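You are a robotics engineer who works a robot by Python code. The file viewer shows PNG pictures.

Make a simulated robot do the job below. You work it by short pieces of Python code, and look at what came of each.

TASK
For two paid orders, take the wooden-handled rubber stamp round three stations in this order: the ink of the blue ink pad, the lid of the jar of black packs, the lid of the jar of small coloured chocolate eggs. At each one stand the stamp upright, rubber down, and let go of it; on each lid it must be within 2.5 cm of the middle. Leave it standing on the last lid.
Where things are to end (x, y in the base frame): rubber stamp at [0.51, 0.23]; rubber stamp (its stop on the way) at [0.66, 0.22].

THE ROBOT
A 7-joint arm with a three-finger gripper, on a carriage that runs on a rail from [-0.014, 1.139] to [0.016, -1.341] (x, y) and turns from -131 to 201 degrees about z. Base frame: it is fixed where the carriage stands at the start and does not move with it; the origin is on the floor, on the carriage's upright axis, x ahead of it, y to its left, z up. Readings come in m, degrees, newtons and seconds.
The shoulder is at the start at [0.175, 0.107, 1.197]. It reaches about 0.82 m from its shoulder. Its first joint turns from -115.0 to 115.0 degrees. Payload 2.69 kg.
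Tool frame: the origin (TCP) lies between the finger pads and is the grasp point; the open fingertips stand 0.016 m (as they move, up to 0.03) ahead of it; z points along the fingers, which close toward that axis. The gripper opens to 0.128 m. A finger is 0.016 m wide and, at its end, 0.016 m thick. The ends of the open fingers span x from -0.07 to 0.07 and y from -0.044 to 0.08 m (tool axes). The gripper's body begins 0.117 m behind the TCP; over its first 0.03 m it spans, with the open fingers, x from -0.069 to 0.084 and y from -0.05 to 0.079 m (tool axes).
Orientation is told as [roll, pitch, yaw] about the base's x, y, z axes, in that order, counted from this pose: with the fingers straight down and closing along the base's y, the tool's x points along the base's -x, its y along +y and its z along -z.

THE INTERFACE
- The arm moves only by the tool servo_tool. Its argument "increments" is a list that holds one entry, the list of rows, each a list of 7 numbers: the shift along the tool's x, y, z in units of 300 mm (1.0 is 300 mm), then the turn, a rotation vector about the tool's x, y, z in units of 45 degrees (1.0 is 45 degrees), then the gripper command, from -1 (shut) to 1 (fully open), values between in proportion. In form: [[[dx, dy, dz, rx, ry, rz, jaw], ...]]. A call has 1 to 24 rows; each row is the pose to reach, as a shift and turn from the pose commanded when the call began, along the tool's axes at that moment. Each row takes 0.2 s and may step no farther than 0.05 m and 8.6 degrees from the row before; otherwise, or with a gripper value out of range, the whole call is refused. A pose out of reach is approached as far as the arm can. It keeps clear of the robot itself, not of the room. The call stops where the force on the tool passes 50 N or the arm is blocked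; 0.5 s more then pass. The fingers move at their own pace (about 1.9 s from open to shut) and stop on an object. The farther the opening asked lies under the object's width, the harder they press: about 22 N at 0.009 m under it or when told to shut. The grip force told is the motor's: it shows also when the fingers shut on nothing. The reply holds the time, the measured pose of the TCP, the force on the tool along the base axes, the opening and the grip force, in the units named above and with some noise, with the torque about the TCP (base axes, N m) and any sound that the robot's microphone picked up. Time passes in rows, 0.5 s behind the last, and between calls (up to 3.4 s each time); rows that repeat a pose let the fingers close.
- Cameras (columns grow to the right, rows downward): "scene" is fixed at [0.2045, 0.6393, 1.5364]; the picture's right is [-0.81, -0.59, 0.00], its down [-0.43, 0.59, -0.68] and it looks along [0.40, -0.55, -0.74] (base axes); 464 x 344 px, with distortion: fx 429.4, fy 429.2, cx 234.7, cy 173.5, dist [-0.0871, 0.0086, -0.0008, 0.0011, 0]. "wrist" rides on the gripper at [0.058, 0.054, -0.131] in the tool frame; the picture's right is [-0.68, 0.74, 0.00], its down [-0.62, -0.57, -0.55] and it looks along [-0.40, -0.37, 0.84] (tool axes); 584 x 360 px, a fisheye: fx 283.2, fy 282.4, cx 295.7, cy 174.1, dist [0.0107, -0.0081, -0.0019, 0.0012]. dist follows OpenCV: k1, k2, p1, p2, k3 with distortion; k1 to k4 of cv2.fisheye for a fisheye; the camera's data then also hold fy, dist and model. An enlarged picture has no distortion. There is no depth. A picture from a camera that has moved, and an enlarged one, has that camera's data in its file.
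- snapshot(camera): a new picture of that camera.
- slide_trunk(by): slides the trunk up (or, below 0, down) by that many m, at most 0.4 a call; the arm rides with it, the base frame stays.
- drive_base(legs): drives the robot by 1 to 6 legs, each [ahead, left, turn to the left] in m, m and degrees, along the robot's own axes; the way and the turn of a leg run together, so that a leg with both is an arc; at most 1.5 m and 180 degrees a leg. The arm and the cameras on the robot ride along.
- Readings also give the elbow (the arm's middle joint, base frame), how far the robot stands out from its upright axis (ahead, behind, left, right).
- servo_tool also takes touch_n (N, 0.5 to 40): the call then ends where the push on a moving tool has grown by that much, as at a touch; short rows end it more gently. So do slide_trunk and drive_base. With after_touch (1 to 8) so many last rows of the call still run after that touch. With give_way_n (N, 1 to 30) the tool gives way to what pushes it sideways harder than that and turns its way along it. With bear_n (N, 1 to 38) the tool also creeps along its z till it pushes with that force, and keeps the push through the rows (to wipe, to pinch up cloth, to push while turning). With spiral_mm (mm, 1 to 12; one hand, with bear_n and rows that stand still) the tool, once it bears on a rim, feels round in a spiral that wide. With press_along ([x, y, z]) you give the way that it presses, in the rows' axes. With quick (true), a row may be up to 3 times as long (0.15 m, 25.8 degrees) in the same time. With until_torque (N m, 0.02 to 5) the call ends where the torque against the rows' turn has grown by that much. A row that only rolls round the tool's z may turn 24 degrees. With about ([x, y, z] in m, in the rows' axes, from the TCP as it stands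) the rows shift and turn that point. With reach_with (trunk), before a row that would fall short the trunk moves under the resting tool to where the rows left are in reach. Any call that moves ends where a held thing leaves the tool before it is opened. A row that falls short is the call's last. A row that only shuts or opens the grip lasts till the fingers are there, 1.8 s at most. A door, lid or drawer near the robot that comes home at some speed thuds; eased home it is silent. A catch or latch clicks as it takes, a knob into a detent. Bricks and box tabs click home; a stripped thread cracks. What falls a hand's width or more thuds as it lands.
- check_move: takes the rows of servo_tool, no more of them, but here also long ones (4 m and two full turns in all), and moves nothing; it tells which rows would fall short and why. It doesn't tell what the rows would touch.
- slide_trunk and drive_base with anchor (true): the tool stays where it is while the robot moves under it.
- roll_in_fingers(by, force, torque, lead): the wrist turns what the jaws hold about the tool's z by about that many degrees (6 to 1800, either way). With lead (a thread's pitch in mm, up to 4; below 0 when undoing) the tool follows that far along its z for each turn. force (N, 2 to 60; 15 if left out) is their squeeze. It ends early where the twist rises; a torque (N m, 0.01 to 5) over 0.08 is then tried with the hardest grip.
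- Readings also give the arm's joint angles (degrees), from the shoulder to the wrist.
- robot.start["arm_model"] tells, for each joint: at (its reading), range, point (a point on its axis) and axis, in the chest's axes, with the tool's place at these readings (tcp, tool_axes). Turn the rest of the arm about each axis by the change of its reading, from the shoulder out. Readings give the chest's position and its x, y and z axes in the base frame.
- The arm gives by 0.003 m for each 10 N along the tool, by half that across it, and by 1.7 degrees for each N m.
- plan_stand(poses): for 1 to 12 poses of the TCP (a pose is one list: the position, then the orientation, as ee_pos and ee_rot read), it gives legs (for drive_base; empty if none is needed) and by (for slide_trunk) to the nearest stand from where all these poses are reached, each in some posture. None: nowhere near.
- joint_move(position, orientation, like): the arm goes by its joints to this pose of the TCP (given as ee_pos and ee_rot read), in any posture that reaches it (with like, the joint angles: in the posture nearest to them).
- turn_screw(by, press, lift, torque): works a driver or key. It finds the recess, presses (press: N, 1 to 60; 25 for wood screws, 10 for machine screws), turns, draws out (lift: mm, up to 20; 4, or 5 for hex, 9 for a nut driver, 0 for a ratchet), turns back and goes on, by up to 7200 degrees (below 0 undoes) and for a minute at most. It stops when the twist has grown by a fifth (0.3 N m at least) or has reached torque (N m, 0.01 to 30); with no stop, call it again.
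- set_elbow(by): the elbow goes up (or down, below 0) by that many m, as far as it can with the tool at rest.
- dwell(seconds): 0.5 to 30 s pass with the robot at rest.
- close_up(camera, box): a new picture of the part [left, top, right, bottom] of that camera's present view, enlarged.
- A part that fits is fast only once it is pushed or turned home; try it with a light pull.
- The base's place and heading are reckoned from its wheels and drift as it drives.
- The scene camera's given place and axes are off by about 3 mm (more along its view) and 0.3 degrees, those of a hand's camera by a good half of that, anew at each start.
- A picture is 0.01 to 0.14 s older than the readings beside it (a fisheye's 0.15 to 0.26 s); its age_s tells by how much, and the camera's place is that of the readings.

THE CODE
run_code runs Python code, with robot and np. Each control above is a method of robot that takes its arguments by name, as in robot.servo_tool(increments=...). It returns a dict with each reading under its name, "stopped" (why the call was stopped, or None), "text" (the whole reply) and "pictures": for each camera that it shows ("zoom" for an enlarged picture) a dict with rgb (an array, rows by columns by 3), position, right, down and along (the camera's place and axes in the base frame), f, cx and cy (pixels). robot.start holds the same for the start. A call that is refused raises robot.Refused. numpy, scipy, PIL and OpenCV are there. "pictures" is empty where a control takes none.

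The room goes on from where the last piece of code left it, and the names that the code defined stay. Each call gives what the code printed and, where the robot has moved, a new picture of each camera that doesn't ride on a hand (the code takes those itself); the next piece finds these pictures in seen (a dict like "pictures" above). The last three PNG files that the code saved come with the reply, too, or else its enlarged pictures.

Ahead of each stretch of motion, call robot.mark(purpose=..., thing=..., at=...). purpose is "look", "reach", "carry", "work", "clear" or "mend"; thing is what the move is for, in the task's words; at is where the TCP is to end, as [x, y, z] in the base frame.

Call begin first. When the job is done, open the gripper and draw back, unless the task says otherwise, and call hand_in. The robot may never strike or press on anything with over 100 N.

Request:
begin()

```text
The code runs in /workdir/runs/start0.
clock: 0.0
ee_pos: [0.2446, 0.3505, 1.0864]
ee_rot: [0.0, 0.0, -0.1]
ft_force: [0.3, -0.7, 0.4]
wrist_torque: [0.0, 0.01, 0.01]
gripper_width: 0.1281
finger_force: 0.1
joint angles: [-42.7, -31.5, 5.0, 128.3, -14.4, 54.4, 59.8]
elbow: [0.1901, 0.1651, 1.4998]
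trunk travel left (down, up): [-0.834, 0.156]
robot x, y, heading: [-0.0036, -0.0022, 0.0]
stands out: [0.325, 0.219, 1.35, 1.552]
chest position: [0.0004, -0.0001, 1.2173]
chest axes: [[1.0, 0.0, 0.0], [0.0, 1.0, 0.0], [0.0, 0.0, 1.0]]
at 0 s; pictures: scene
```

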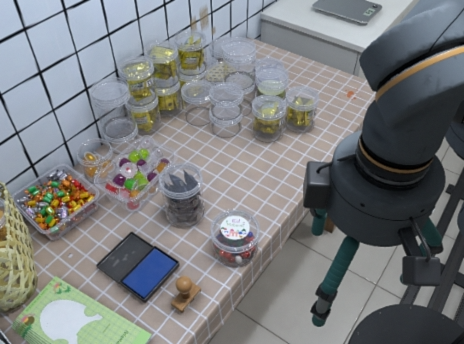

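```python
print(robot.start.keys())
print({k:v for k,v in robot.start.items() if k not in('pictures','text')})
for k,p in robot.start['pictures'].items(): print(k,{a:b for a,b in p.items() if a!='rgb'})
from PIL import Image
def sv(p,n): Image.fromarray(np.asarray(p['rgb']).astype('uint8')).save(n)
z1=robot.close_up(camera='scene',box=[85,150,275,330])['pictures']['zoom']; sv(z1,'z1.png')
z2=robot.close_up(camera='scene',box=[155,260,215,320])['pictures']['zoom']; sv(z2,'z2.png')
w0=robot.snapshot(camera='wrist')['pictures']['wrist']; sv(w0,'w0.png')
for p in (z1,z2,w0): print(p['rgb'].shape,{a:b for a,b in p.items() if a!='rgb'})
```

```text
dict_keys(['stopped', 'text', 'clock', 'ee_pos', 'ee_rot', 'ft_force', 'wrist_torque', 'gripper_width', 'finger_force', 'joint angles', 'elbow', 'trunk travel left (down, up)', 'robot x, y, heading', 'stands out', 'chest position', 'chest axes', 'pictures', 'arm_model'])
{'stopped': None, 'clock': 0.0, 'ee_pos': [0.2446, 0.3505, 1.0864], 'ee_rot': [0.0, 0.0, -0.1], 'ft_force': [0.3, -0.7, 0.4], 'wrist_torque': [0.0, 0.01, 0.01], 'gripper_width': 0.1281, 'finger_force': 0.1, 'joint angles': [-42.7, -31.5, 5.0, 128.3, -14.4, 54.4, 59.8], 'elbow': [0.1901, 0.1651, 1.4998], 'trunk travel left (down, up)': [-0.834, 0.156], 'robot x, y, heading': [-0.0036, -0.0022, 0.0], 'stands out': [0.325, 0.219, 1.35, 1.552], 'chest position': [0.0004, -0.0001, 1.2173], 'chest axes': [[1.0, 0.0, 0.0], [0.0, 1.0, 0.0], [0.0, 0.0, 1.0]], 'arm_model': {'at': [-42.72, -31.47, 5.01, 128.33, -14.43, 54.44, 59.77], 'range': [[-112.0, 112.0], [-135.0, 135.0], [-18.0, 155.0], [2.0, 147.0], [-164.0, 164.0], [-164.0, 164.0], [-172.0, 172.0]], 'point': [[0.06, 0.0, -0.1], [0.1754, 0.1065, -0.02], [0.1754, 0.1065, 0.0], [0.1917, 0.1643, 0.283], [0.2131, 0.2397, 0.2574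], [0.2445, 0.3506, 0.1486], [0.2445, 0.3506, 0.0786]], 'axis': [[0.0, 0.0, -1.0], [0.0, 0.0, -1.0], [-0.9622, 0.2725, 0.0], [-0.9622, 0.2725, 0.0], [0.1982, 0.6998, -0.6863], [-0.7481, 0.436, -0.5002], [0.0, -0.0001, -1.0]], 'slides': [False, False, False, False, False, False, False], 'tcp': [0.2445, 0.3506, -0.1314], 'tool_axes': [[-1.0, 0.0001, 0.0], [0.0001, 1.0, -0.0001], [0.0, -0.0001, -1.0]]}}
scene {'position': array([0.2045, 0.6393, 1.5364]), 'right': array([-0.8078, -0.5894,  0.    ]), 'down': array([-0.434 ,  0.5949, -0.6766]), 'along': array([ 0.3988, -0.5466, -0.7364]), 'f': 429.4, 'cx': 234.7, 'cy': 173.5, 'fy': 429.2, 'dist': array([-0.0871,  0.0086, -0.0008,  0.0011,  0.    ]), 'model': 'radial', 'age_s': 0.04}
wrist {'position': array([0.1864, 0.4038, 1.2168]), 'right': array([ 6.752e-01,  7.376e-01, -1.000e-04]), 'down': array([ 0.6172, -0.5649,  0.5477]), 'along': array([ 0.4039, -0.3699, -0.8366]), 'f': 283.2, 'cx': 295.7, 'cy': 174.1, 'fy': 282.4, 'dist': array([ 0.0107, -0.0081, -0.0019,  0.0012]), 'model': 'fisheye', 'age_s': 0.183}
(348, 464, 3) {'position': array([0.2045, 0.6393, 1.5364]), 'right': array([-0.8078, -0.5894,  0.    ]), 'down': array([-0.434 ,  0.5949, -0.6766]), 'along': array([ 0.3988, -0.5466, -0.7364]), 'f': 811.1, 'cx': 338.5, 'cy': 44.7, 'age_s': 0.04}
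(348, 464, 3) {'position': array([0.2045, 0.6393, 1.5364]), 'right': array([-0.8078, -0.5894,  0.    ]), 'down': array([-0.434 ,  0.5949, -0.6766]), 'along': array([ 0.3988, -0.5466, -0.7364]), 'f': 2416.5, 'cx': 515.3, 'cy': -489.3, 'age_s': 0.04}
(360, 584, 3) {'position': array([0.1864, 0.4038, 1.2168]), 'right': array([ 6.752e-01,  7.376e-01, -1.000e-04]), 'down': array([ 0.6172, -0.5649,  0.5477]), 'along': array([ 0.4039, -0.3699, -0.8366]), 'f': 283.2, 'cx': 295.7, 'cy': 174.1, 'fy': 282.4, 'dist': array([ 0.0107, -0.0081, -0.0019,  0.0012]), 'model': 'fisheye', 'age_s': 0.183}
at 0 s; pictures: z1.png, z2.png, w0.png
```

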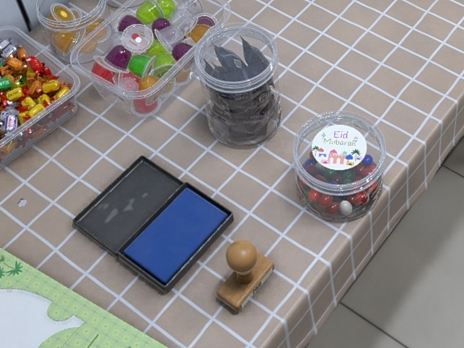

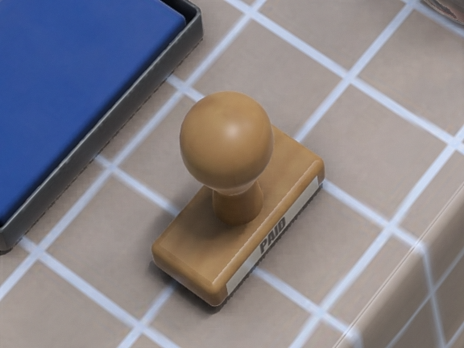

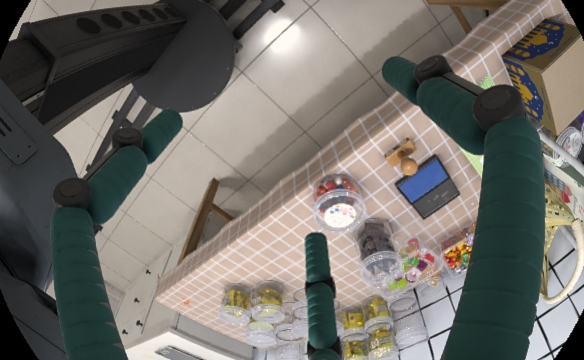

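```python
import cv2
def cu(cam,box,n=None,scale=2):
    p=robot.close_up(camera=cam,box=box)['pictures']['zoom']
    if n:
        im=Image.fromarray(np.asarray(p['rgb']).astype('uint8')); im.resize((im.width*scale,im.height*scale),Image.BICUBIC).save(n)
    return p
wa=cu('wrist',[375,130,475,220],'wa.png')
wb=cu('wrist',[300,165,430,295],'wb.png')
sa=cu('scene',[90,225,210,315],'sa.png')
for p in (wa,wb,sa): print(p['rgb'].shape,{a:b for a,b in p.items() if a!='rgb'})
```

```text
(584, 584, 3) {'position': array([0.1864, 0.4038, 1.2168]), 'right': array([ 6.752e-01,  7.376e-01, -1.000e-04]), 'down': array([ 0.6172, -0.5649,  0.5477]), 'along': array([ 0.4039, -0.3699, -0.8366]), 'f': 1293.9, 'cx': -371.9, 'cy': 286.8, 'age_s': 0.183}
(584, 584, 3) {'position': array([0.1864, 0.4038, 1.2168]), 'right': array([ 6.752e-01,  7.376e-01, -1.000e-04]), 'down': array([ 0.6172, -0.5649,  0.5477]), 'along': array([ 0.4039, -0.3699, -0.8366]), 'f': 1093.9, 'cx': -16.7, 'cy': 39.7, 'age_s': 0.183}
(348, 464, 3) {'position': array([0.2045, 0.6393, 1.5364]), 'right': array([-0.8078, -0.5894,  0.    ]), 'down': array([-0.434 ,  0.5949, -0.6766]), 'along': array([ 0.3988, -0.5466, -0.7364]), 'f': 1605.1, 'cx': 554.6, 'cy': -193.1, 'age_s': 0.04}
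at 0 s; pictures: wa.png, wb.png, sa.png
```

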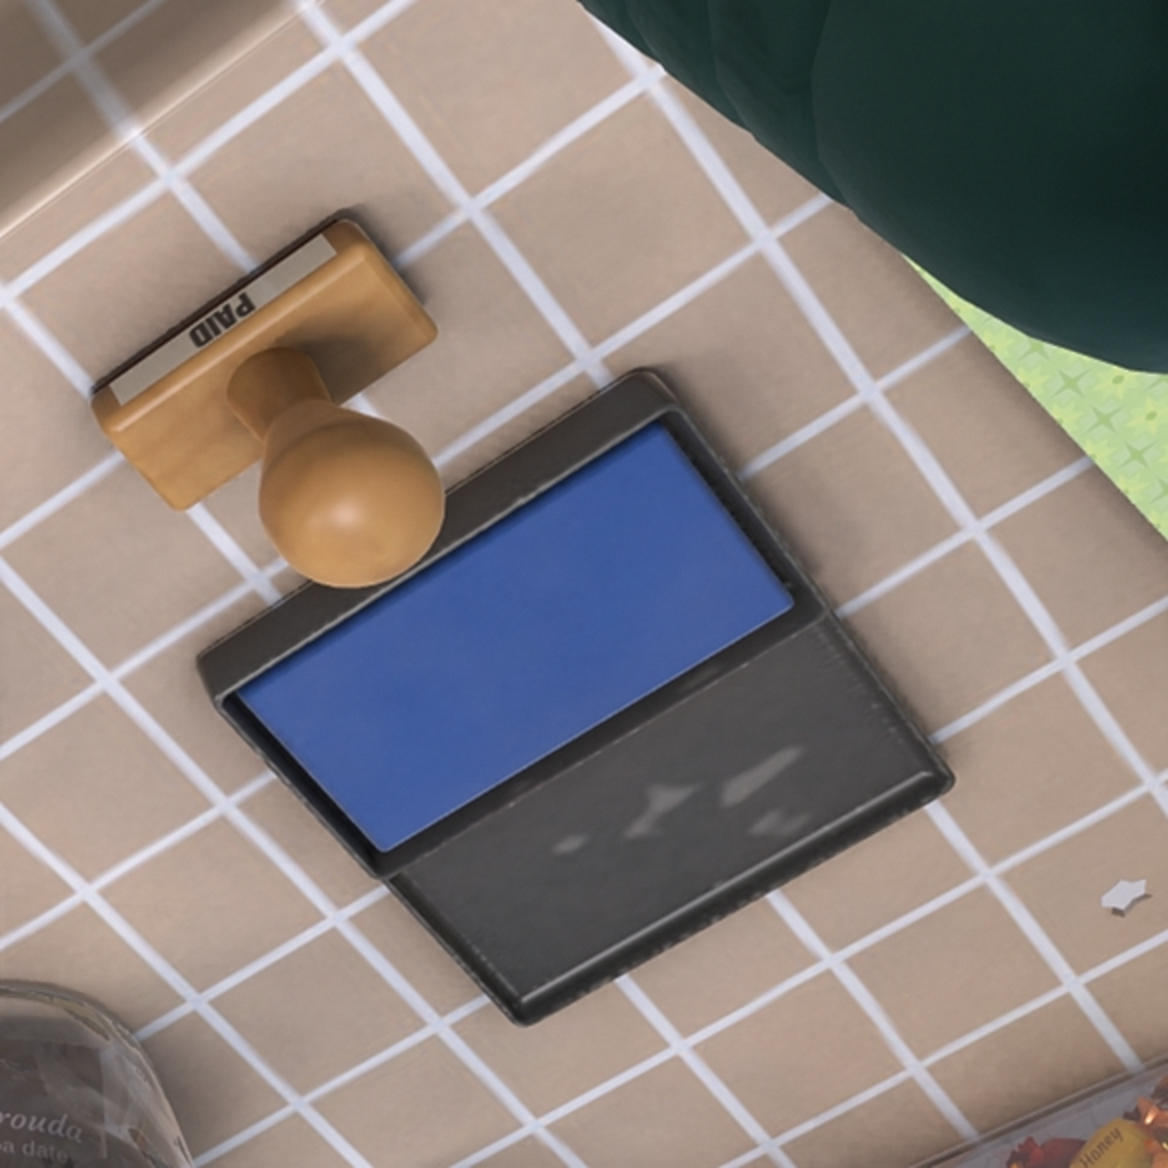

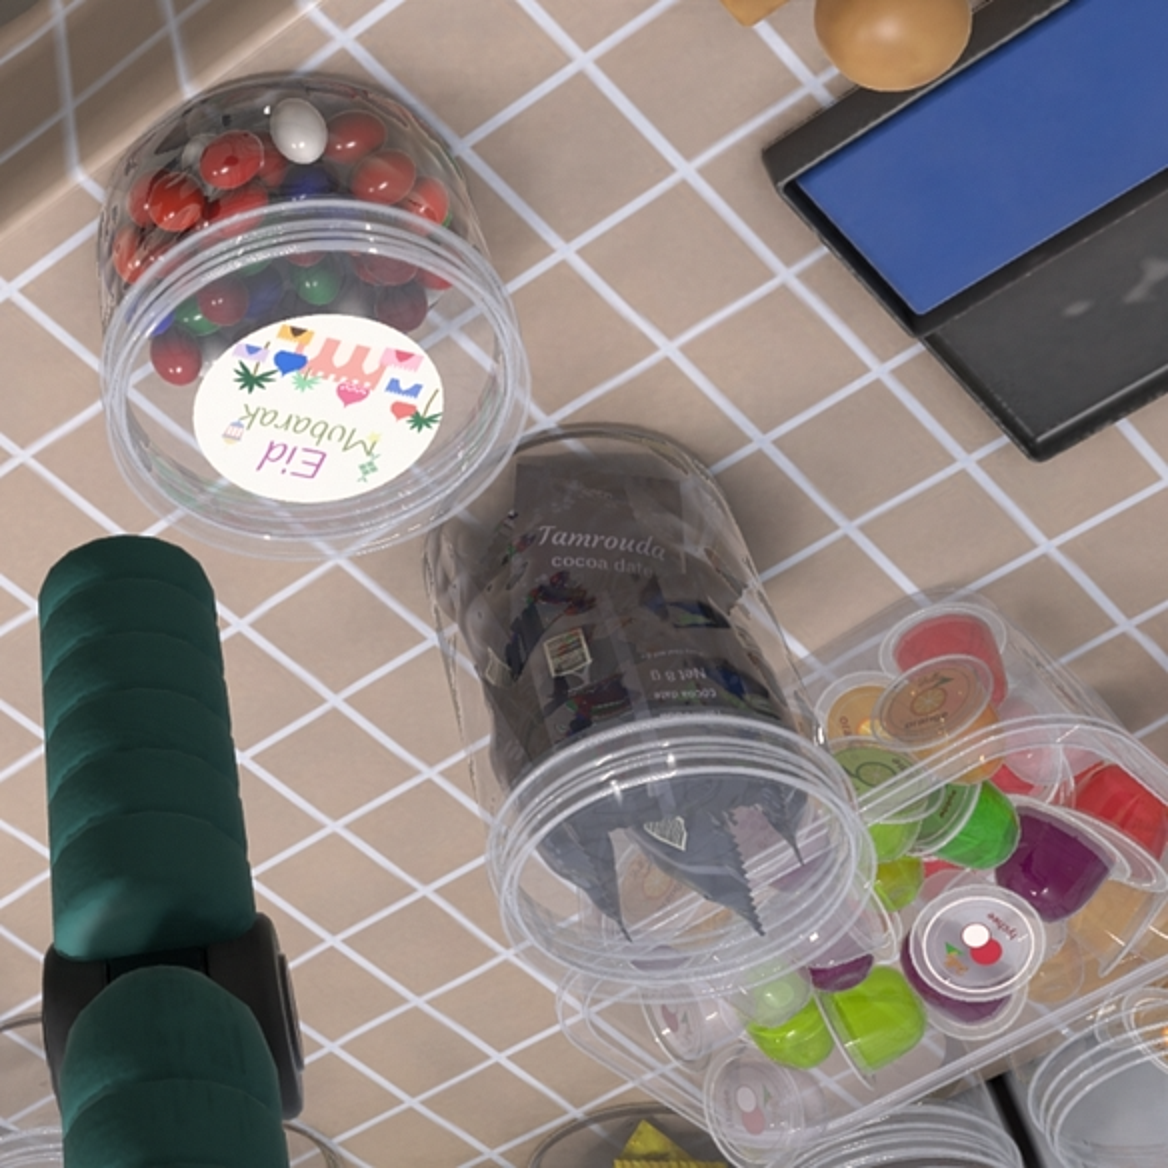

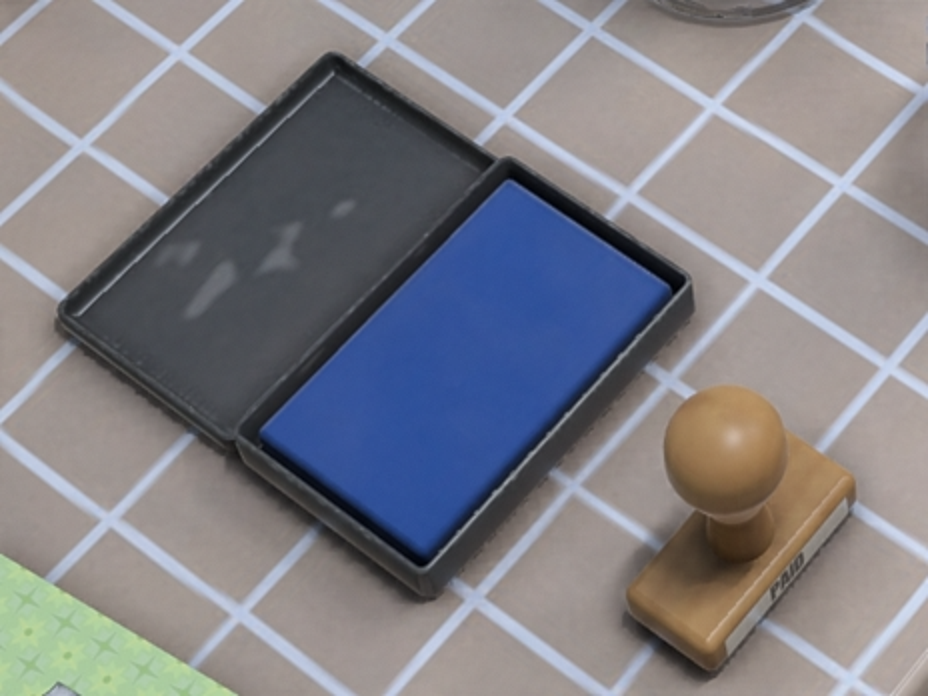

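```python
def ray(p,u,v,s=2):
    u=(u+0.5)/s-0.5; v=(v+0.5)/s-0.5
    d=p['along']+p['right']*(u-p['cx'])/p['f']+p['down']*(v-p['cy'])/p['f']
    return np.array(p['position']),d/np.linalg.norm(d)
def tri(*rs):
    A=np.zeros((3,3));b=np.zeros(3)
    for o,d in rs:
        M=np.eye(3)-np.outer(d,d);A+=M;b+=M@o
    x=np.linalg.solve(A,b)
    return x.round(4),[round(float(np.linalg.norm(np.cross(x-o,d))),4) for o,d in rs]
def atz(r,z):
    o,d=r; return (o+d*(z-o[2])/d[2]).round(4)
def proj(p,X,s=2):
    q=np.asarray(X)-p['position']; w=q@p['along']
    u=p['cx']+p['f']*(q@p['right'])/w; v=p['cy']+p['f']*(q@p['down'])/w
    return np.stack([(u+.5)*s-.5,(v+.5)*s-.5],-1)
pairs={'knob':((352,498),(725,447)),
'ink far -y':((383,853),(510,180)),
'ink far +y':((794,603),(260,434)),
'spot':((570,845),(343,208)),
'grid1':((472,207),(None)),
'grid2':((591,358),(473,597)),
'grid3':((765,240),(None)),
'grid4':((872,392),(238,612)),
'grid5':((975,530),(110,519)),
'grid6':((222,803),(631,193)),
'grid7':((105,680),(758,280)),
'grid8':((336,918),(504,116)),
'grid9':((438,1022),(386,38)),
'grid10':((830,960),(82,145)),
'grid11':((680,1048),(179,51)),
}
for k,(a,b) in pairs.items():
    if b: print(k,tri(ray(wa,*a),ray(sa,*b)))
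sb=cu('scene',[150,155,220,235],'sb.png')
sc=cu('scene',[200,200,270,275],'sc.png')
sd=cu('scene',[160,265,210,317],'sd.png')
```

```text
knob (array([0.5097, 0.3833, 0.8077]), [0.0012, 0.0012])
ink far -y (array([0.6319, 0.3398, 0.7636]), [0.0001, 0.0001])
ink far +y (array([0.6304, 0.4371, 0.7635]), [0.0009, 0.0009])
spot (array([0.6688, 0.371 , 0.7537]), [0.0004, 0.0004])
grid2 (array([0.5592, 0.4336, 0.7487]), [0.0013, 0.0013])
grid4 (array([0.6051, 0.4726, 0.7496]), [0.0013, 0.0013])
grid5 (array([0.6511, 0.4745, 0.7508]), [0.001, 0.001])
grid6 (array([0.6088, 0.3174, 0.7487]), [0.0006, 0.0006])
grid7 (array([0.5624, 0.3163, 0.7464]), [0.0002, 0.0002])
grid8 (array([0.6559, 0.3196, 0.7498]), [0.0002, 0.0002])
grid9 (array([0.7029, 0.3207, 0.7496]), [0.0008, 0.0008])
grid10 (array([0.7459, 0.3997, 0.7514]), [0.0007, 0.0007])
grid11 (array([0.7475, 0.3607, 0.7521]), [0.0005, 0.0005])
at 0 s; pictures: sb.png, sc.png, sd.png
```

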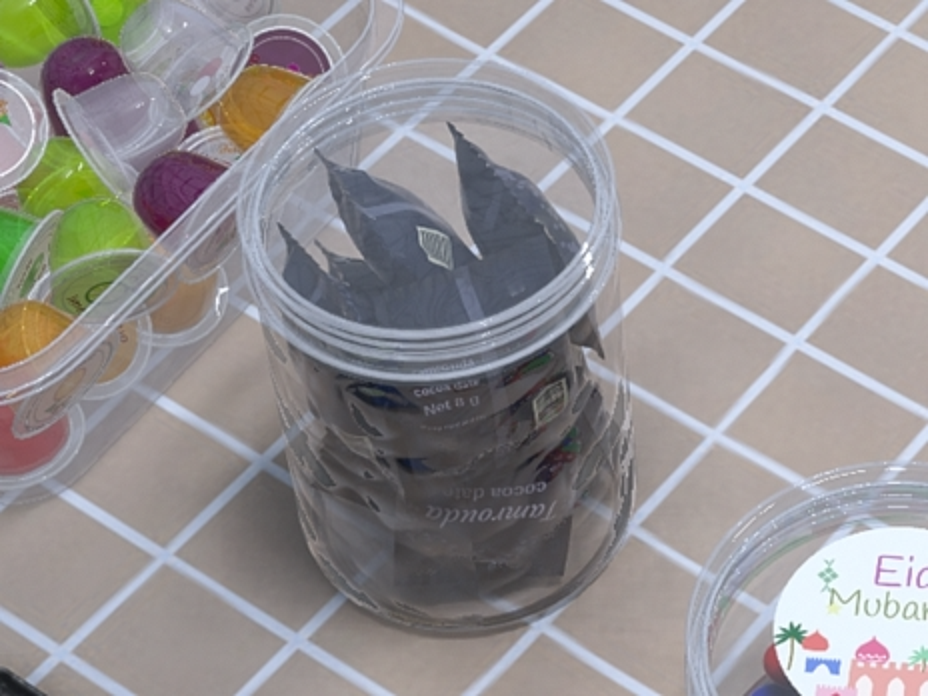

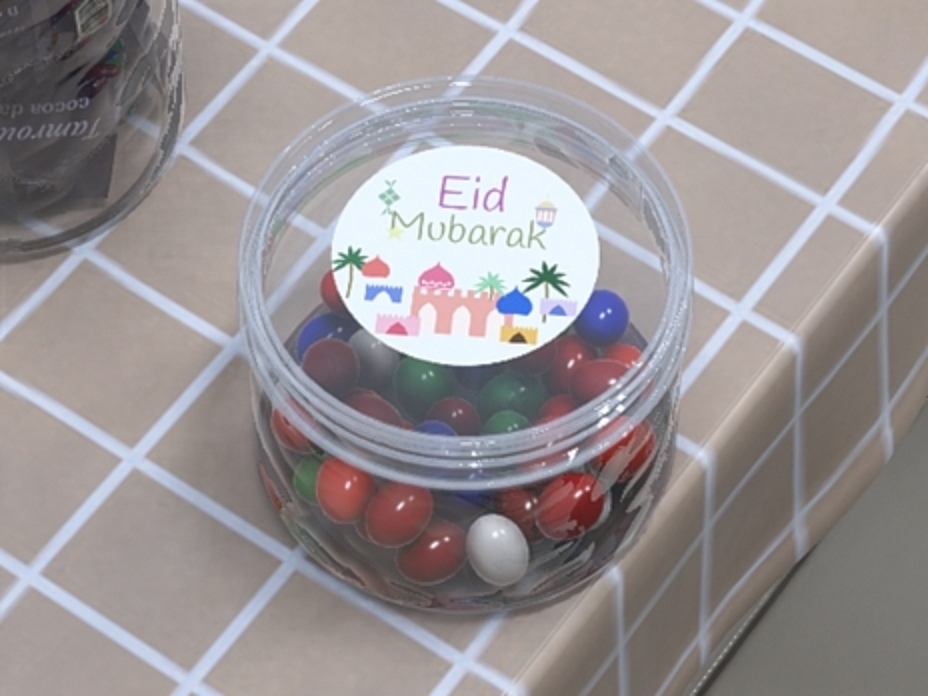

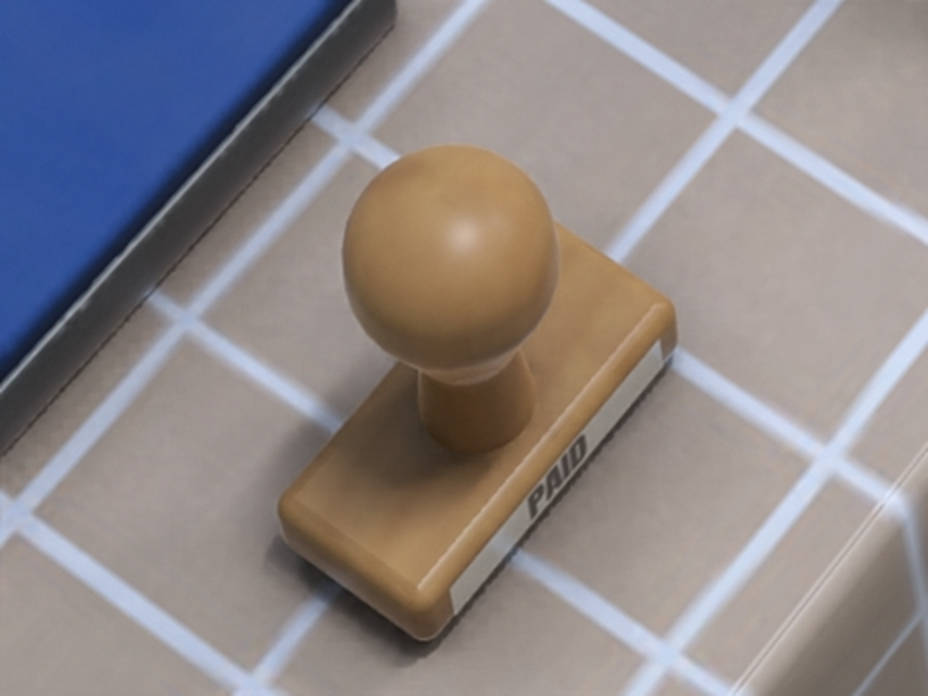

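```python
print('egg sticker',tri(ray(wb,318,408),ray(sc,465,255)))
print('egg blue dome',tri(ray(wb,289,362),ray(sc,514,303)))
print('egg palm',tri(ray(wb,422,420),ray(sc,350,259)))
print('black lid',tri(ray(wb,680,878),ray(sb,427,192)))
print('tip1',tri(ray(wb,631,941),ray(sb,448,122)),'tip2',tri(ray(wb,762,936),ray(sb,316,149)))
print('knob',tri(ray(wa,352,498),ray(sd,450,254)))
# knob radius
K=np.array([0.5097,0.3833,0.8077])
for p,a,b in ((sd,(343,258),(558,258)),(wa,(259,498),(445,498))):
    r1=ray(p,*a);r2=ray(p,*b);print(np.arccos(r1[1]@r2[1])*np.linalg.norm(K-r1[0]))
print('label +y top',tri(ray(wa,336,256),ray(sd,450,590)),'bot',tri(ray(wa,322,234),ray(sd,455,615)))
print('label -y top',tri(ray(wa,120,404),ray(sd,660,341)),'bot',tri(ray(wa,108,382),ray(sd,662,364)))
for z in (0.766,0.77):
    print([atz(ray(sd,*c),z) for c in ((278,503),(422,612),(675,305),(556,222))])
    print([atz(ray(wa,*c),z) for c in ((440,332),(365,245),(100,425),(180,513))])
print('ink',[atz(ray(sa,*c),0.7635) for c in ((510,180),(260,434),(426,558),(672,290))])
print('rim',tri(ray(wa,678,408),ray(sa,428,570)),tri(ray(wa,217,700),ray(sa,690,279)),tri(ray(wa,383,878),ray(sa,505,158)),tri(ray(wa,830,610),ray(sa,238,435)))
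from PIL import ImageDraw
def overlay(p,curves,n):
    im=Image.fromarray(np.asarray(p['rgb']).astype('uint8')); im=im.resize((im.width*2,im.height*2),Image.BICUBIC); d=ImageDraw.Draw(im)
    for c in curves:
        for q in proj(p,c): d.ellipse([q[0]-1.5,q[1]-1.5,q[0]+1.5,q[1]+1.5],fill=(255,0,0))
    im.save(n)
def circ(c,r,n=48):
    t=np.linspace(0,2*np.pi,n,endpoint=False); return np.array(c)+np.stack([r*np.cos(t),r*np.sin(t),0*t],1)
```

```text
egg sticker (array([0.504 , 0.2275, 0.8202]), [0.0005, 0.0005])
egg blue dome (array([0.488 , 0.2312, 0.8199]), [0.0006, 0.0006])
egg palm (array([0.5234, 0.2438, 0.8209]), [0.0004, 0.0004])
black lid (array([0.6523, 0.2192, 0.8678]), [0.0006, 0.0006])
tip1 (array([0.6633, 0.1979, 0.8688]), [0.0005, 0.0005]) tip2 (array([0.6831, 0.2241, 0.8694]), [0.0005, 0.0005])
knob (array([0.5095, 0.3834, 0.8077]), [0.001, 0.001])
0.03058178458377669
0.03179634244668315
label +y top (array([0.4944, 0.4071, 0.7607]), [0.0005, 0.0005]) bot (array([0.4941, 0.4074, 0.7524]), [0.0008, 0.0008])
label -y top (array([0.4952, 0.3581, 0.7596]), [0.0004, 0.0004]) bot (array([0.4956, 0.3579, 0.7504]), [0.0008, 0.0008])
[array([0.522 , 0.4131, 0.766 ]), array([0.4939, 0.4133, 0.766 ]), array([0.4949, 0.3542, 0.766 ]), array([0.5183, 0.3542, 0.766 ])]
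[array([0.5189, 0.4141, 0.766 ]), array([0.4921, 0.4127, 0.766 ]), array([0.4919, 0.3534, 0.766 ]), array([0.5208, 0.3542, 0.766 ])]
[array([0.5203, 0.4142, 0.77  ]), array([0.4924, 0.4145, 0.77  ]), array([0.4934, 0.3557, 0.77  ]), array([0.5167, 0.3557, 0.77  ])]
[array([0.516, 0.414, 0.77 ]), array([0.4894, 0.4126, 0.77  ]), array([0.4892, 0.3539, 0.77  ]), array([0.5178, 0.3547, 0.77  ])]
ink [array([0.632 , 0.3397, 0.7635]), array([0.6311, 0.4364, 0.7635]), array([0.5708, 0.4359, 0.7635]), array([0.5718, 0.3394, 0.7635])]
rim (array([0.5648, 0.44  , 0.769 ]), [0.0008, 0.0008]) (array([0.5697, 0.3343, 0.7636]), [0.0004, 0.0004]) (array([0.6369, 0.3362, 0.7654]), [0.0003, 0.0003]) (array([0.6326, 0.4417, 0.7679]), [0.0006, 0.0006])
at 0 s; pictures: none, as the robot has not moved
```

```python
wc=cu('wrist',[352,240,412,297],'wc.png')
sb2=cu('scene',[155,158,205,202],'sb2.png')
overlay(sb2,[circ([0.652,0.2195,0.872],0.048)],'o1.png')
overlay(wc,[circ([0.652,0.2195,0.872],0.048)],'o2.png')
```

```text
at 0 s; pictures: sb2.png, o1.png, o2.png
```

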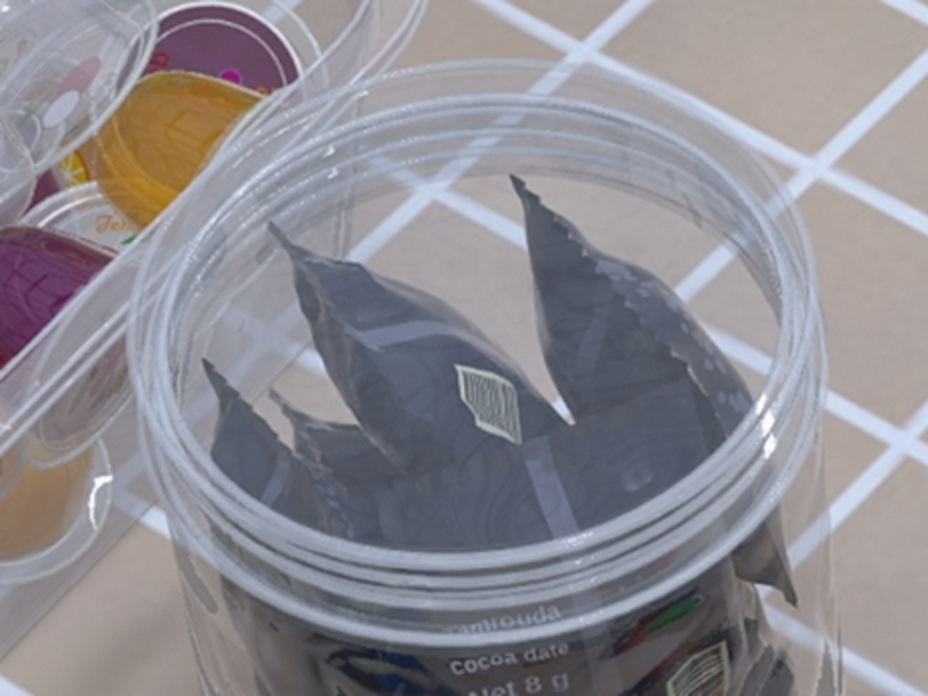

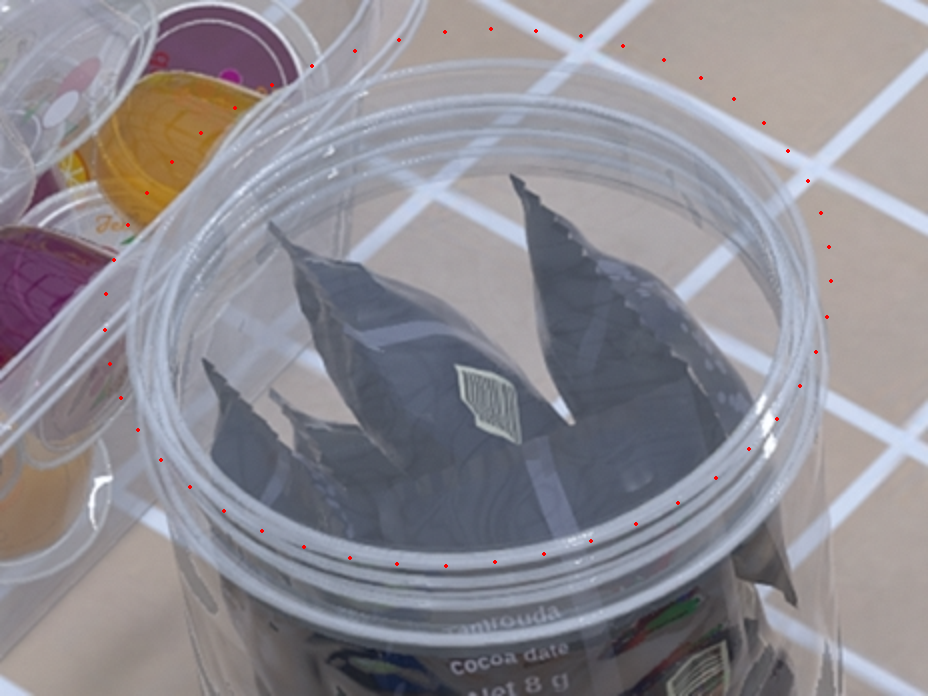

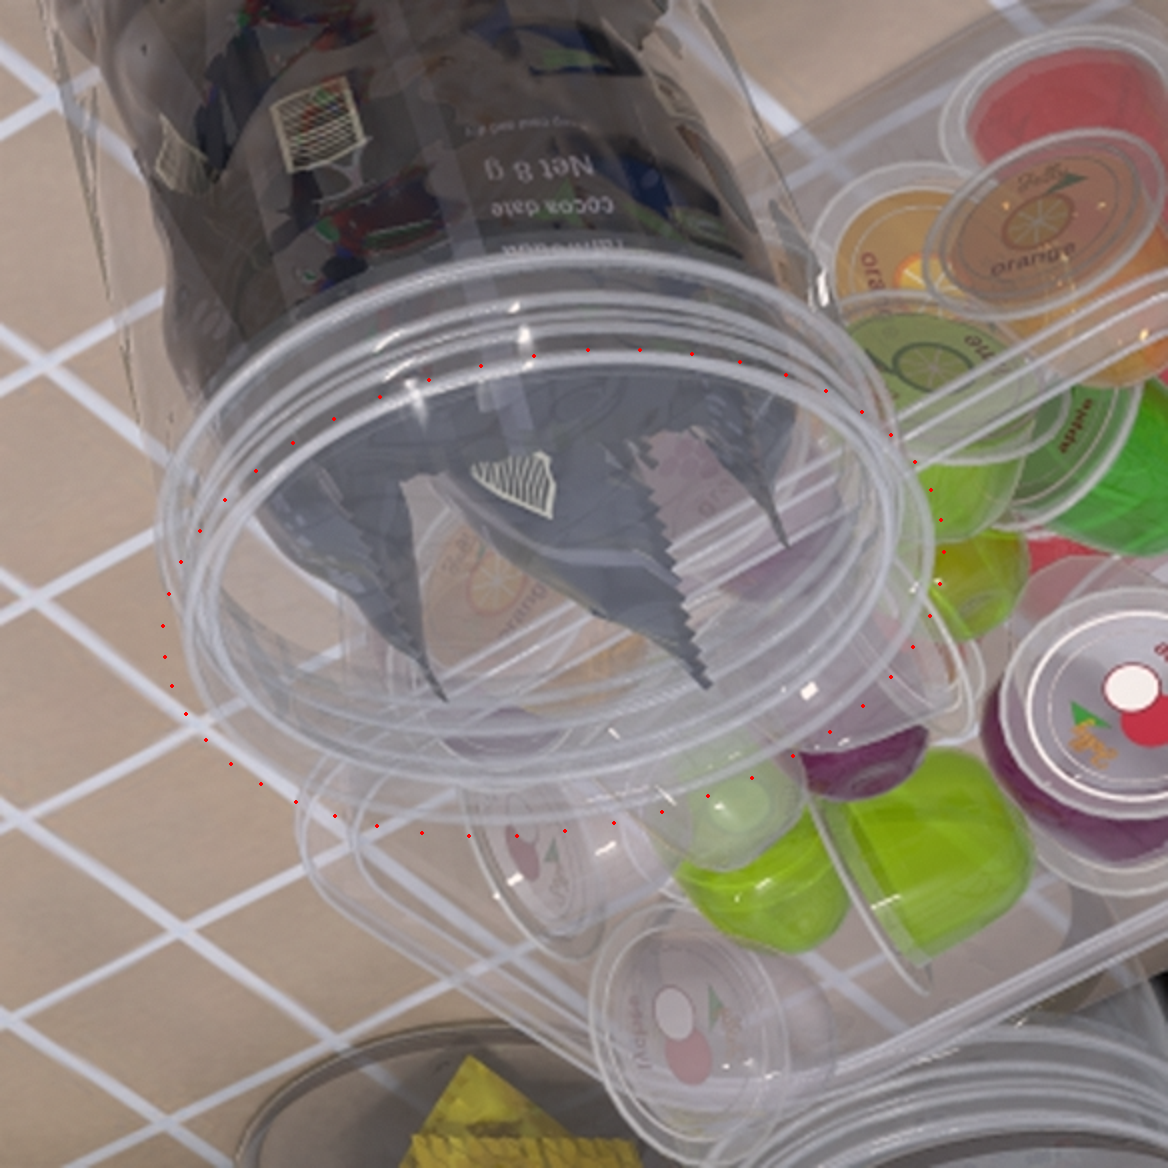

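```python
from scipy.spatial.transform import Rotation as Rot
R0=np.diag([-1.,1,-1])
def Rm(rpy): return Rot.from_euler('xyz',rpy,degrees=True).as_matrix()@R0
cmdP=np.array([0.2446,0.3505,1.0862]); cmdR=Rm([0,0,0])
def row(P,R,j):
    return [*(cmdR.T@(np.array(P)-cmdP)/0.3),*(Rot.from_matrix(cmdR.T@R).as_rotvec(degrees=True)/45),j]
pts=[[0.51,0.383,0.9],[0.51,0.383,0.805],[0.51,0.383,0.85],[0.607,0.388,0.85],[0.607,0.388,0.812],[0.607,0.388,0.9],[0.657,0.22,0.96],[0.657,0.22,0.92],[0.657,0.22,0.96],[0.508,0.228,0.94],[0.508,0.228,0.87],[0.48,0.23,1.0]]
print(robot.check_move(increments=[[list(map(float,row(p,cmdR,0))) for p in pts]])['text'])
print(robot.plan_stand(poses=[p+[0,0,0] for p in pts]))
g=cu('scene',[280,140,464,344],'g.png')
g2=cu('scene',[0,100,200,344],'g2.png')
```

```text
every row is in reach
{'stopped': None, 'text': 'legs: [[-0.0028, 0.2296, 0.0], [0.0, 0.0, -15.0]]\nby: 0.0', 'legs': [[-0.0028, 0.2296, 0.0], [0.0, 0.0, -15.0]], 'by': 0.0, 'pictures': {}}
at 0 s; pictures: scene, g.png, g2.png
```

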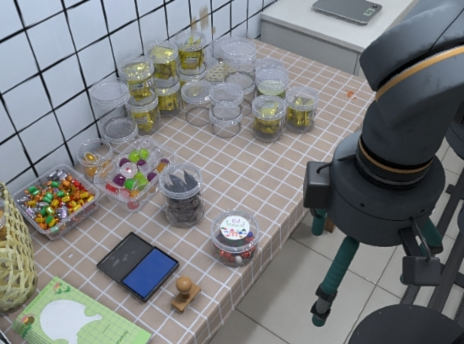

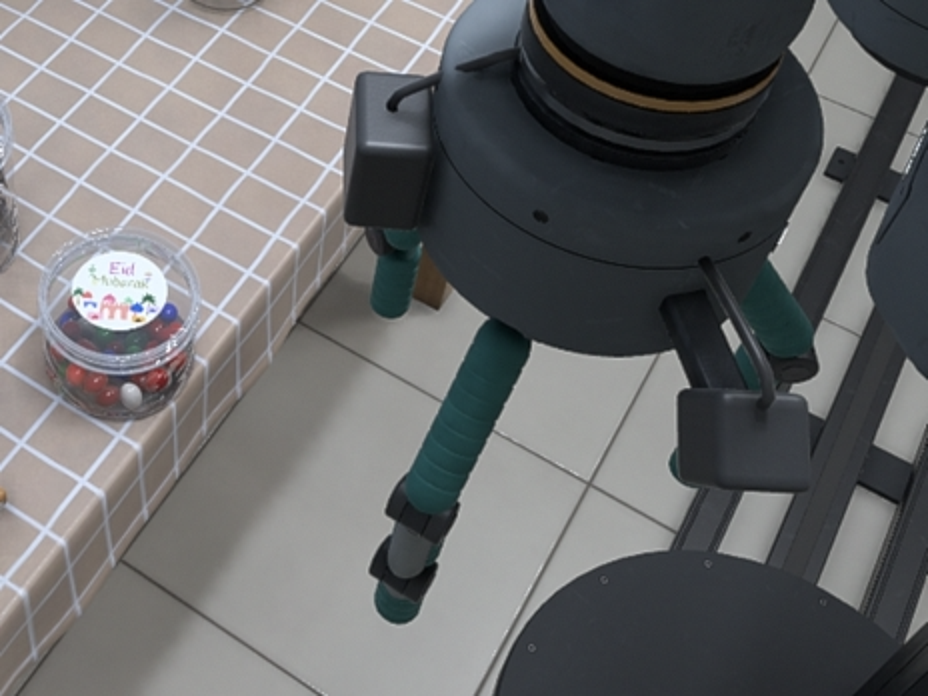

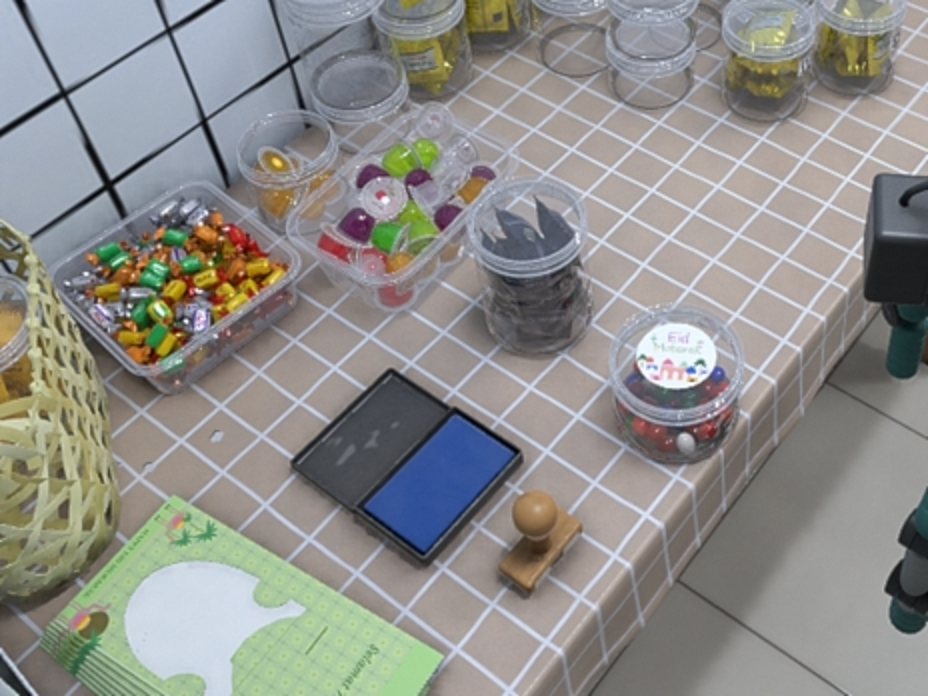

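```python
for e in (0.01,0.02,0.04,0.06):
    pp=[np.array(p)+[e*0.85,e*0.5,0] for p in pts]
    print(e,robot.check_move(increments=[[list(map(float,row(p,cmdR,0))) for p in pp]])['text'])
```

```text
0.01 would fall short: row 4, 5 (row 4: the arm can't take that pose from this posture; short by 0.006 m and 0.0 degrees; another posture of the arm reaches the last pose; with reach_with the robot looks for a place from which the rows are in reach)
0.02 would fall short: row 4, 5, 6 (row 4: the arm can't take that pose from this posture; short by 0.018 m and 0.0 degrees; another posture of the arm reaches the last pose; with reach_with the robot looks for a place from which the rows are in reach)
0.04 would fall short: row 4, 5, 6, 7 (row 4: the arm can't take that pose from this posture; short by 0.041 m and 0.0 degrees; another posture of the arm reaches the last pose; with reach_with the robot looks for a place from which the rows are in reach)
0.06 would fall short: row 4, 5, 6, 7, 8, 9 (row 4: the arm can't take that pose from this posture; short by 0.066 m and 0.0 degrees; another posture of the arm reaches the last pose; with reach_with the robot looks for a place from which the rows are in reach)
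at 0 s; pictures: scene
```

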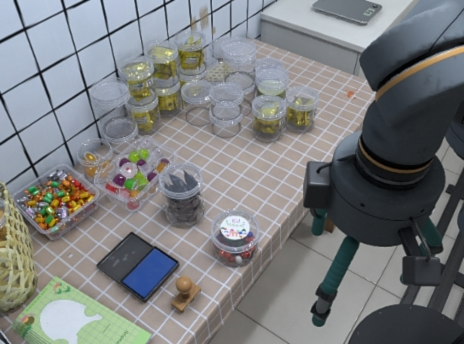

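```python
robot.mark(purpose='reach',thing='rubber stamp',at=[0.51,0.383,0.808])
r=robot.drive_base(legs=[[-0.0018,0.15,0.0]],anchor=True)
print(r['text'])
cmdP=np.array(r['ee_pos']); cmdR=Rm(r['ee_rot'])
for e in (0,0.03):
    pp=[np.array(p)+[e,e*0.3,0] for p in pts]
    print(e,robot.check_move(increments=[[list(map(float,row(p,R0,0))) for p in pp]])['text'])
wa2=cu('wrist',[375,130,475,220],'wa2.png')
print({a:b for a,b in wa2.items() if a!='rgb'}, proj(wa2,K),proj(wa,K))
```

```text
clock: 3.7
ee_pos: [0.2445, 0.3529, 1.0868]
ee_rot: [0.0, 0.0, -0.1]
ft_force: [-0.3, 0.5, -0.2]
wrist_torque: [0.05, 0.01, 0.05]
gripper_width: 0.1281
finger_force: 0.1
joint angles: [-14.8, -63.2, -12.1, 146.9, -13.9, 52.7, 64.1]
elbow: [0.206, 0.1698, 1.5065]
trunk travel left (down, up): [-0.834, 0.156]
robot x, y, heading: [-0.0003, 0.1503, 0.1]
stands out: [0.326, 0.219, 1.198, 1.705]
chest position: [-0.0015, 0.1521, 1.2168]
chest axes: [[1.0, 0.0, 0.0], [0.0, 1.0, 0.0005], [0.0, -0.0005, 1.0]]
0 every row is in reach
0.03 every row is in reach
{'position': array([0.185 , 0.4062, 1.2179]), 'right': array([6.764e-01, 7.366e-01, 1.000e-04]), 'down': array([ 0.616 , -0.5657,  0.5483]), 'along': array([ 0.4039, -0.3707, -0.8363]), 'f': 1293.9, 'cx': -371.9, 'cy': 286.8, 'age_s': 0.184} [343.52217087 510.07092399] [351.31747536 504.3823558 ]
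at 4 s; pictures: scene, wa2.png
```

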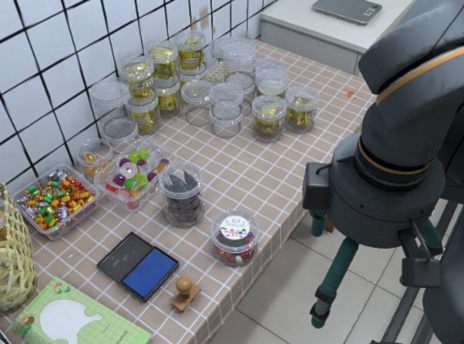

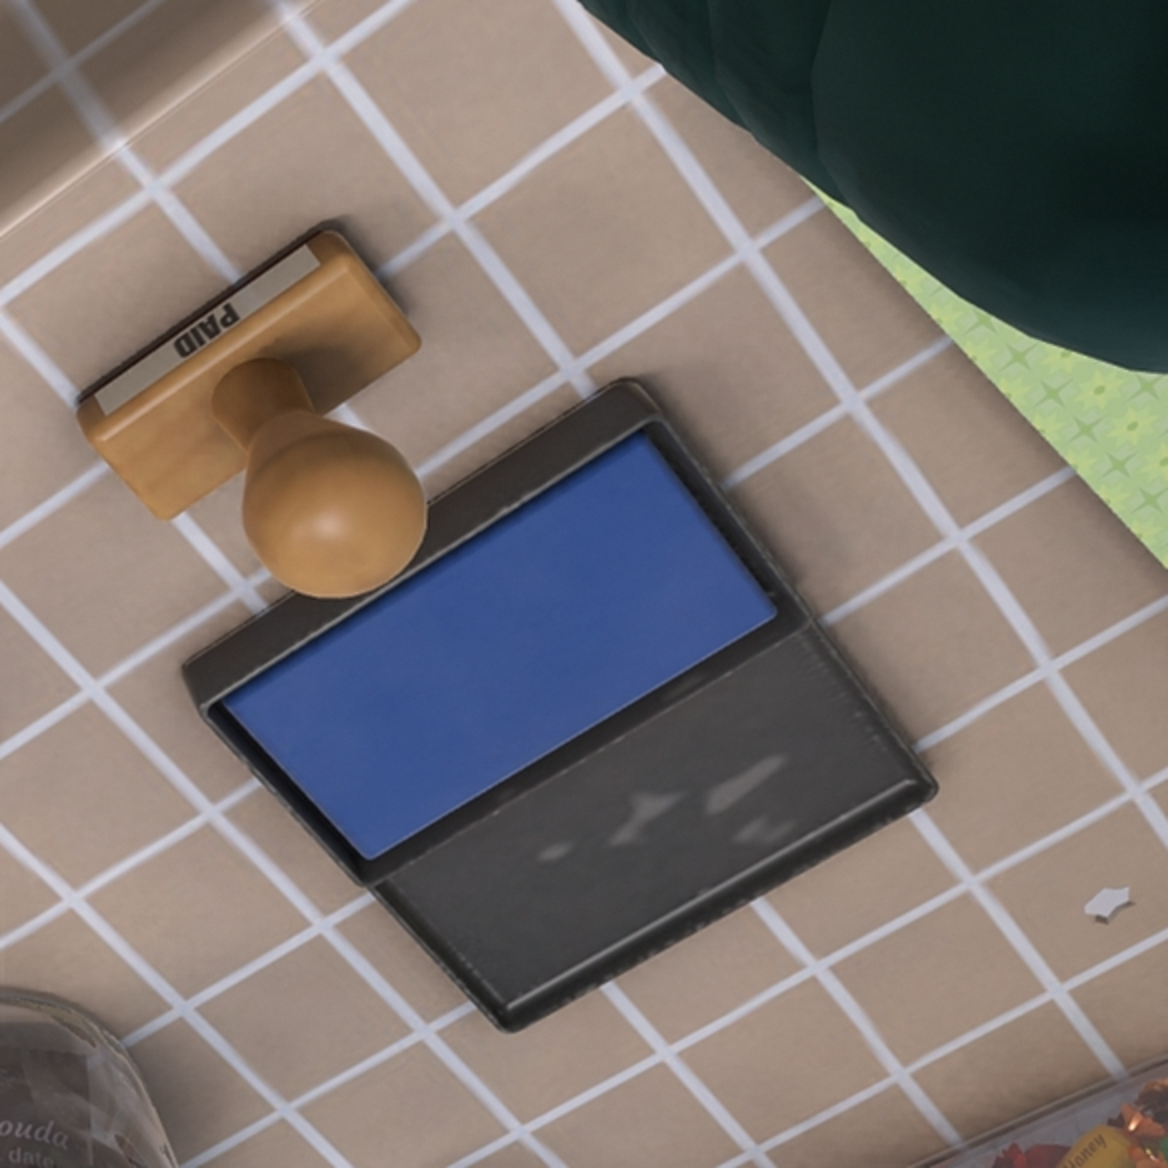

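```python
def J(w): return float(np.clip(2*w/0.128-1,-1,1))
def bez(ctrl,n=400):
    t=np.linspace(0,1,n)[:,None]; c=[np.array(p,float)[None] for p in ctrl]
    while len(c)>1: c=[(1-t)*a+t*b for a,b in zip(c[:-1],c[1:])]
    return c[0]
def timed(poly,vmax=0.038,nmin=3):
    s=np.r_[0,np.cumsum(np.linalg.norm(np.diff(poly,axis=0),axis=1))]
    n=min(24,max(nmin,int(np.ceil(1.5*s[-1]/vmax))))
    t=np.arange(1,n+1)/n; u=(3*t**2-2*t**3)*s[-1]
    return np.stack([np.interp(u,s,poly[:,i]) for i in range(3)],1)
def show(r): print({k:r[k] for k in ('stopped','clock','ee_pos','ee_rot','ft_force','wrist_torque','gripper_width','finger_force')})
def go(P,j,R=None,**kw):
    global cmdP,cmdR,last
    R=R0 if R is None else R
    n=len(P); js=np.broadcast_to(j,(n,))
    rv=Rot.from_matrix(cmdR.T@R).as_rotvec()
    rows=[list(map(float,row(p,cmdR@Rot.from_rotvec(rv*(i+1)/n).as_matrix(),js[i]))) for i,p in enumerate(P)]
    r=robot.servo_tool(increments=[rows],**kw); last=r
    if r['stopped']: cmdP=np.array(r['ee_pos'])
    else: cmdP=np.array(P[-1],float)
    cmdR=R
    print(r['text']); return r
robot.mark(purpose='reach',thing='rubber stamp',at=[0.511,0.383,0.808])
T=np.array([0.511,0.383,0.875])
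P=timed(bez([cmdP,[0.47,0.38,1.0],T]))
r=go(P,np.linspace(1,J(0.08),len(P)))
w1=robot.snapshot(camera='wrist')['pictures']['wrist']; Image.fromarray(w1['rgb']).resize((1168,720),Image.BICUBIC).save('w1.png')
```

```text
clock: 7.0
ee_pos: [0.5109, 0.3829, 0.8745]
ee_rot: [0.1, 0.0, 0.0]
ft_force: [-0.8, 0.1, -0.9]
wrist_torque: [0.0, 0.0, -0.01]
gripper_width: 0.0796
finger_force: 0.1
joint angles: [5.0, -44.5, 55.3, 100.3, -7.0, 28.1, 32.2]
elbow: [0.4101, 0.3035, 1.3512]
joints allow a turn about the tool's z of: [140.0, -200.0]
trunk travel left (down, up): [-0.834, 0.156]
robot x, y, heading: [-0.0003, 0.1504, 0.1]
stands out: [0.582, 0.219, 1.198, 1.705]
chest position: [-0.0019, 0.1537, 1.218]
chest axes: [[1.0, 0.0, 0.0], [0.0, 1.0, -0.0001], [0.0, 0.0001, 1.0]]
at 7 s; pictures: scene, w1.png
```

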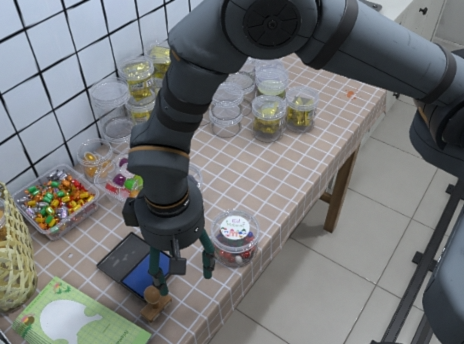

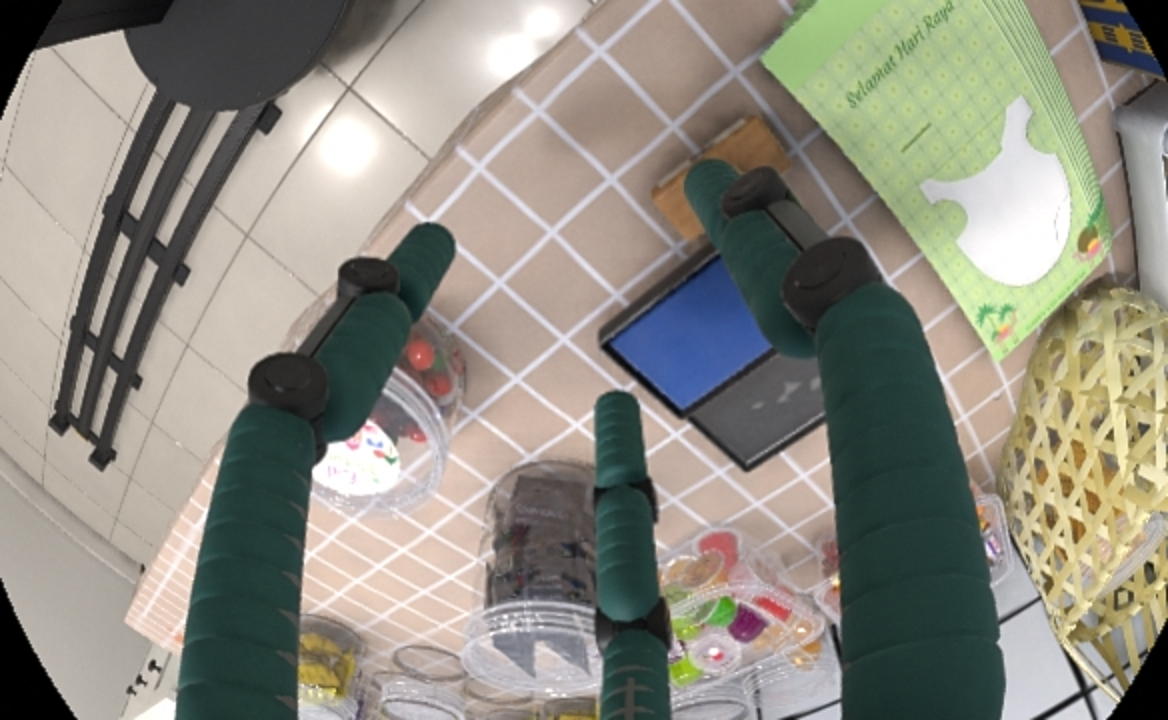

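```python
we=cu('wrist',[305,35,420,150],'we.png')
wf=cu('wrist',[220,75,420,275],'wf.png')
se=cu('scene',[125,245,225,330],'se.png')
print({a:b for a,b in we.items() if a!='rgb'})
for k,X in {'lab+y':[0.4944,0.4071,0.7607],'lab-y':[0.4952,0.3581,0.7596],'K':K}.items(): print(k,proj(we,X))
for k,(a,b) in pairs.items():
    if b: print(k,proj(wf,tri(ray(wa,*a),ray(sa,*b))[0]))
```

```text
{'position': array([0.4529, 0.4366, 1.0066]), 'right': array([0.6746, 0.7382, 0.0021]), 'down': array([ 0.6164, -0.5648,  0.5487]), 'along': array([ 0.4063, -0.3688, -0.836 ]), 'f': 1188.9, 'cx': -33.1, 'cy': 685.7, 'age_s': 0.175}
lab+y [ -7.582193   427.32545227]
lab-y [-347.42458386  758.99211444]
K [-82.15533459 871.10742519]
knob [422.48548497 267.43708452]
ink far -y [663.80659405 728.34717841]
ink far +y [1074.24032725  448.16627093]
spot [874.07472888 721.47947979]
grid2 [824.29523724 156.38849549]
grid4 [1153.90447603  199.89139448]
grid5 [1280.95969763  369.88654456]
grid6 [508.73855618 678.45534924]
grid7 [358.10995351 542.98539823]
grid8 [649.7113161  796.48027283]
grid9 [771.94826074 901.07547392]
grid10 [1157.3964042  840.3017608]
grid11 [1014.88308586  925.60996002]
at 7 s; pictures: we.png, wf.png, se.png
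```

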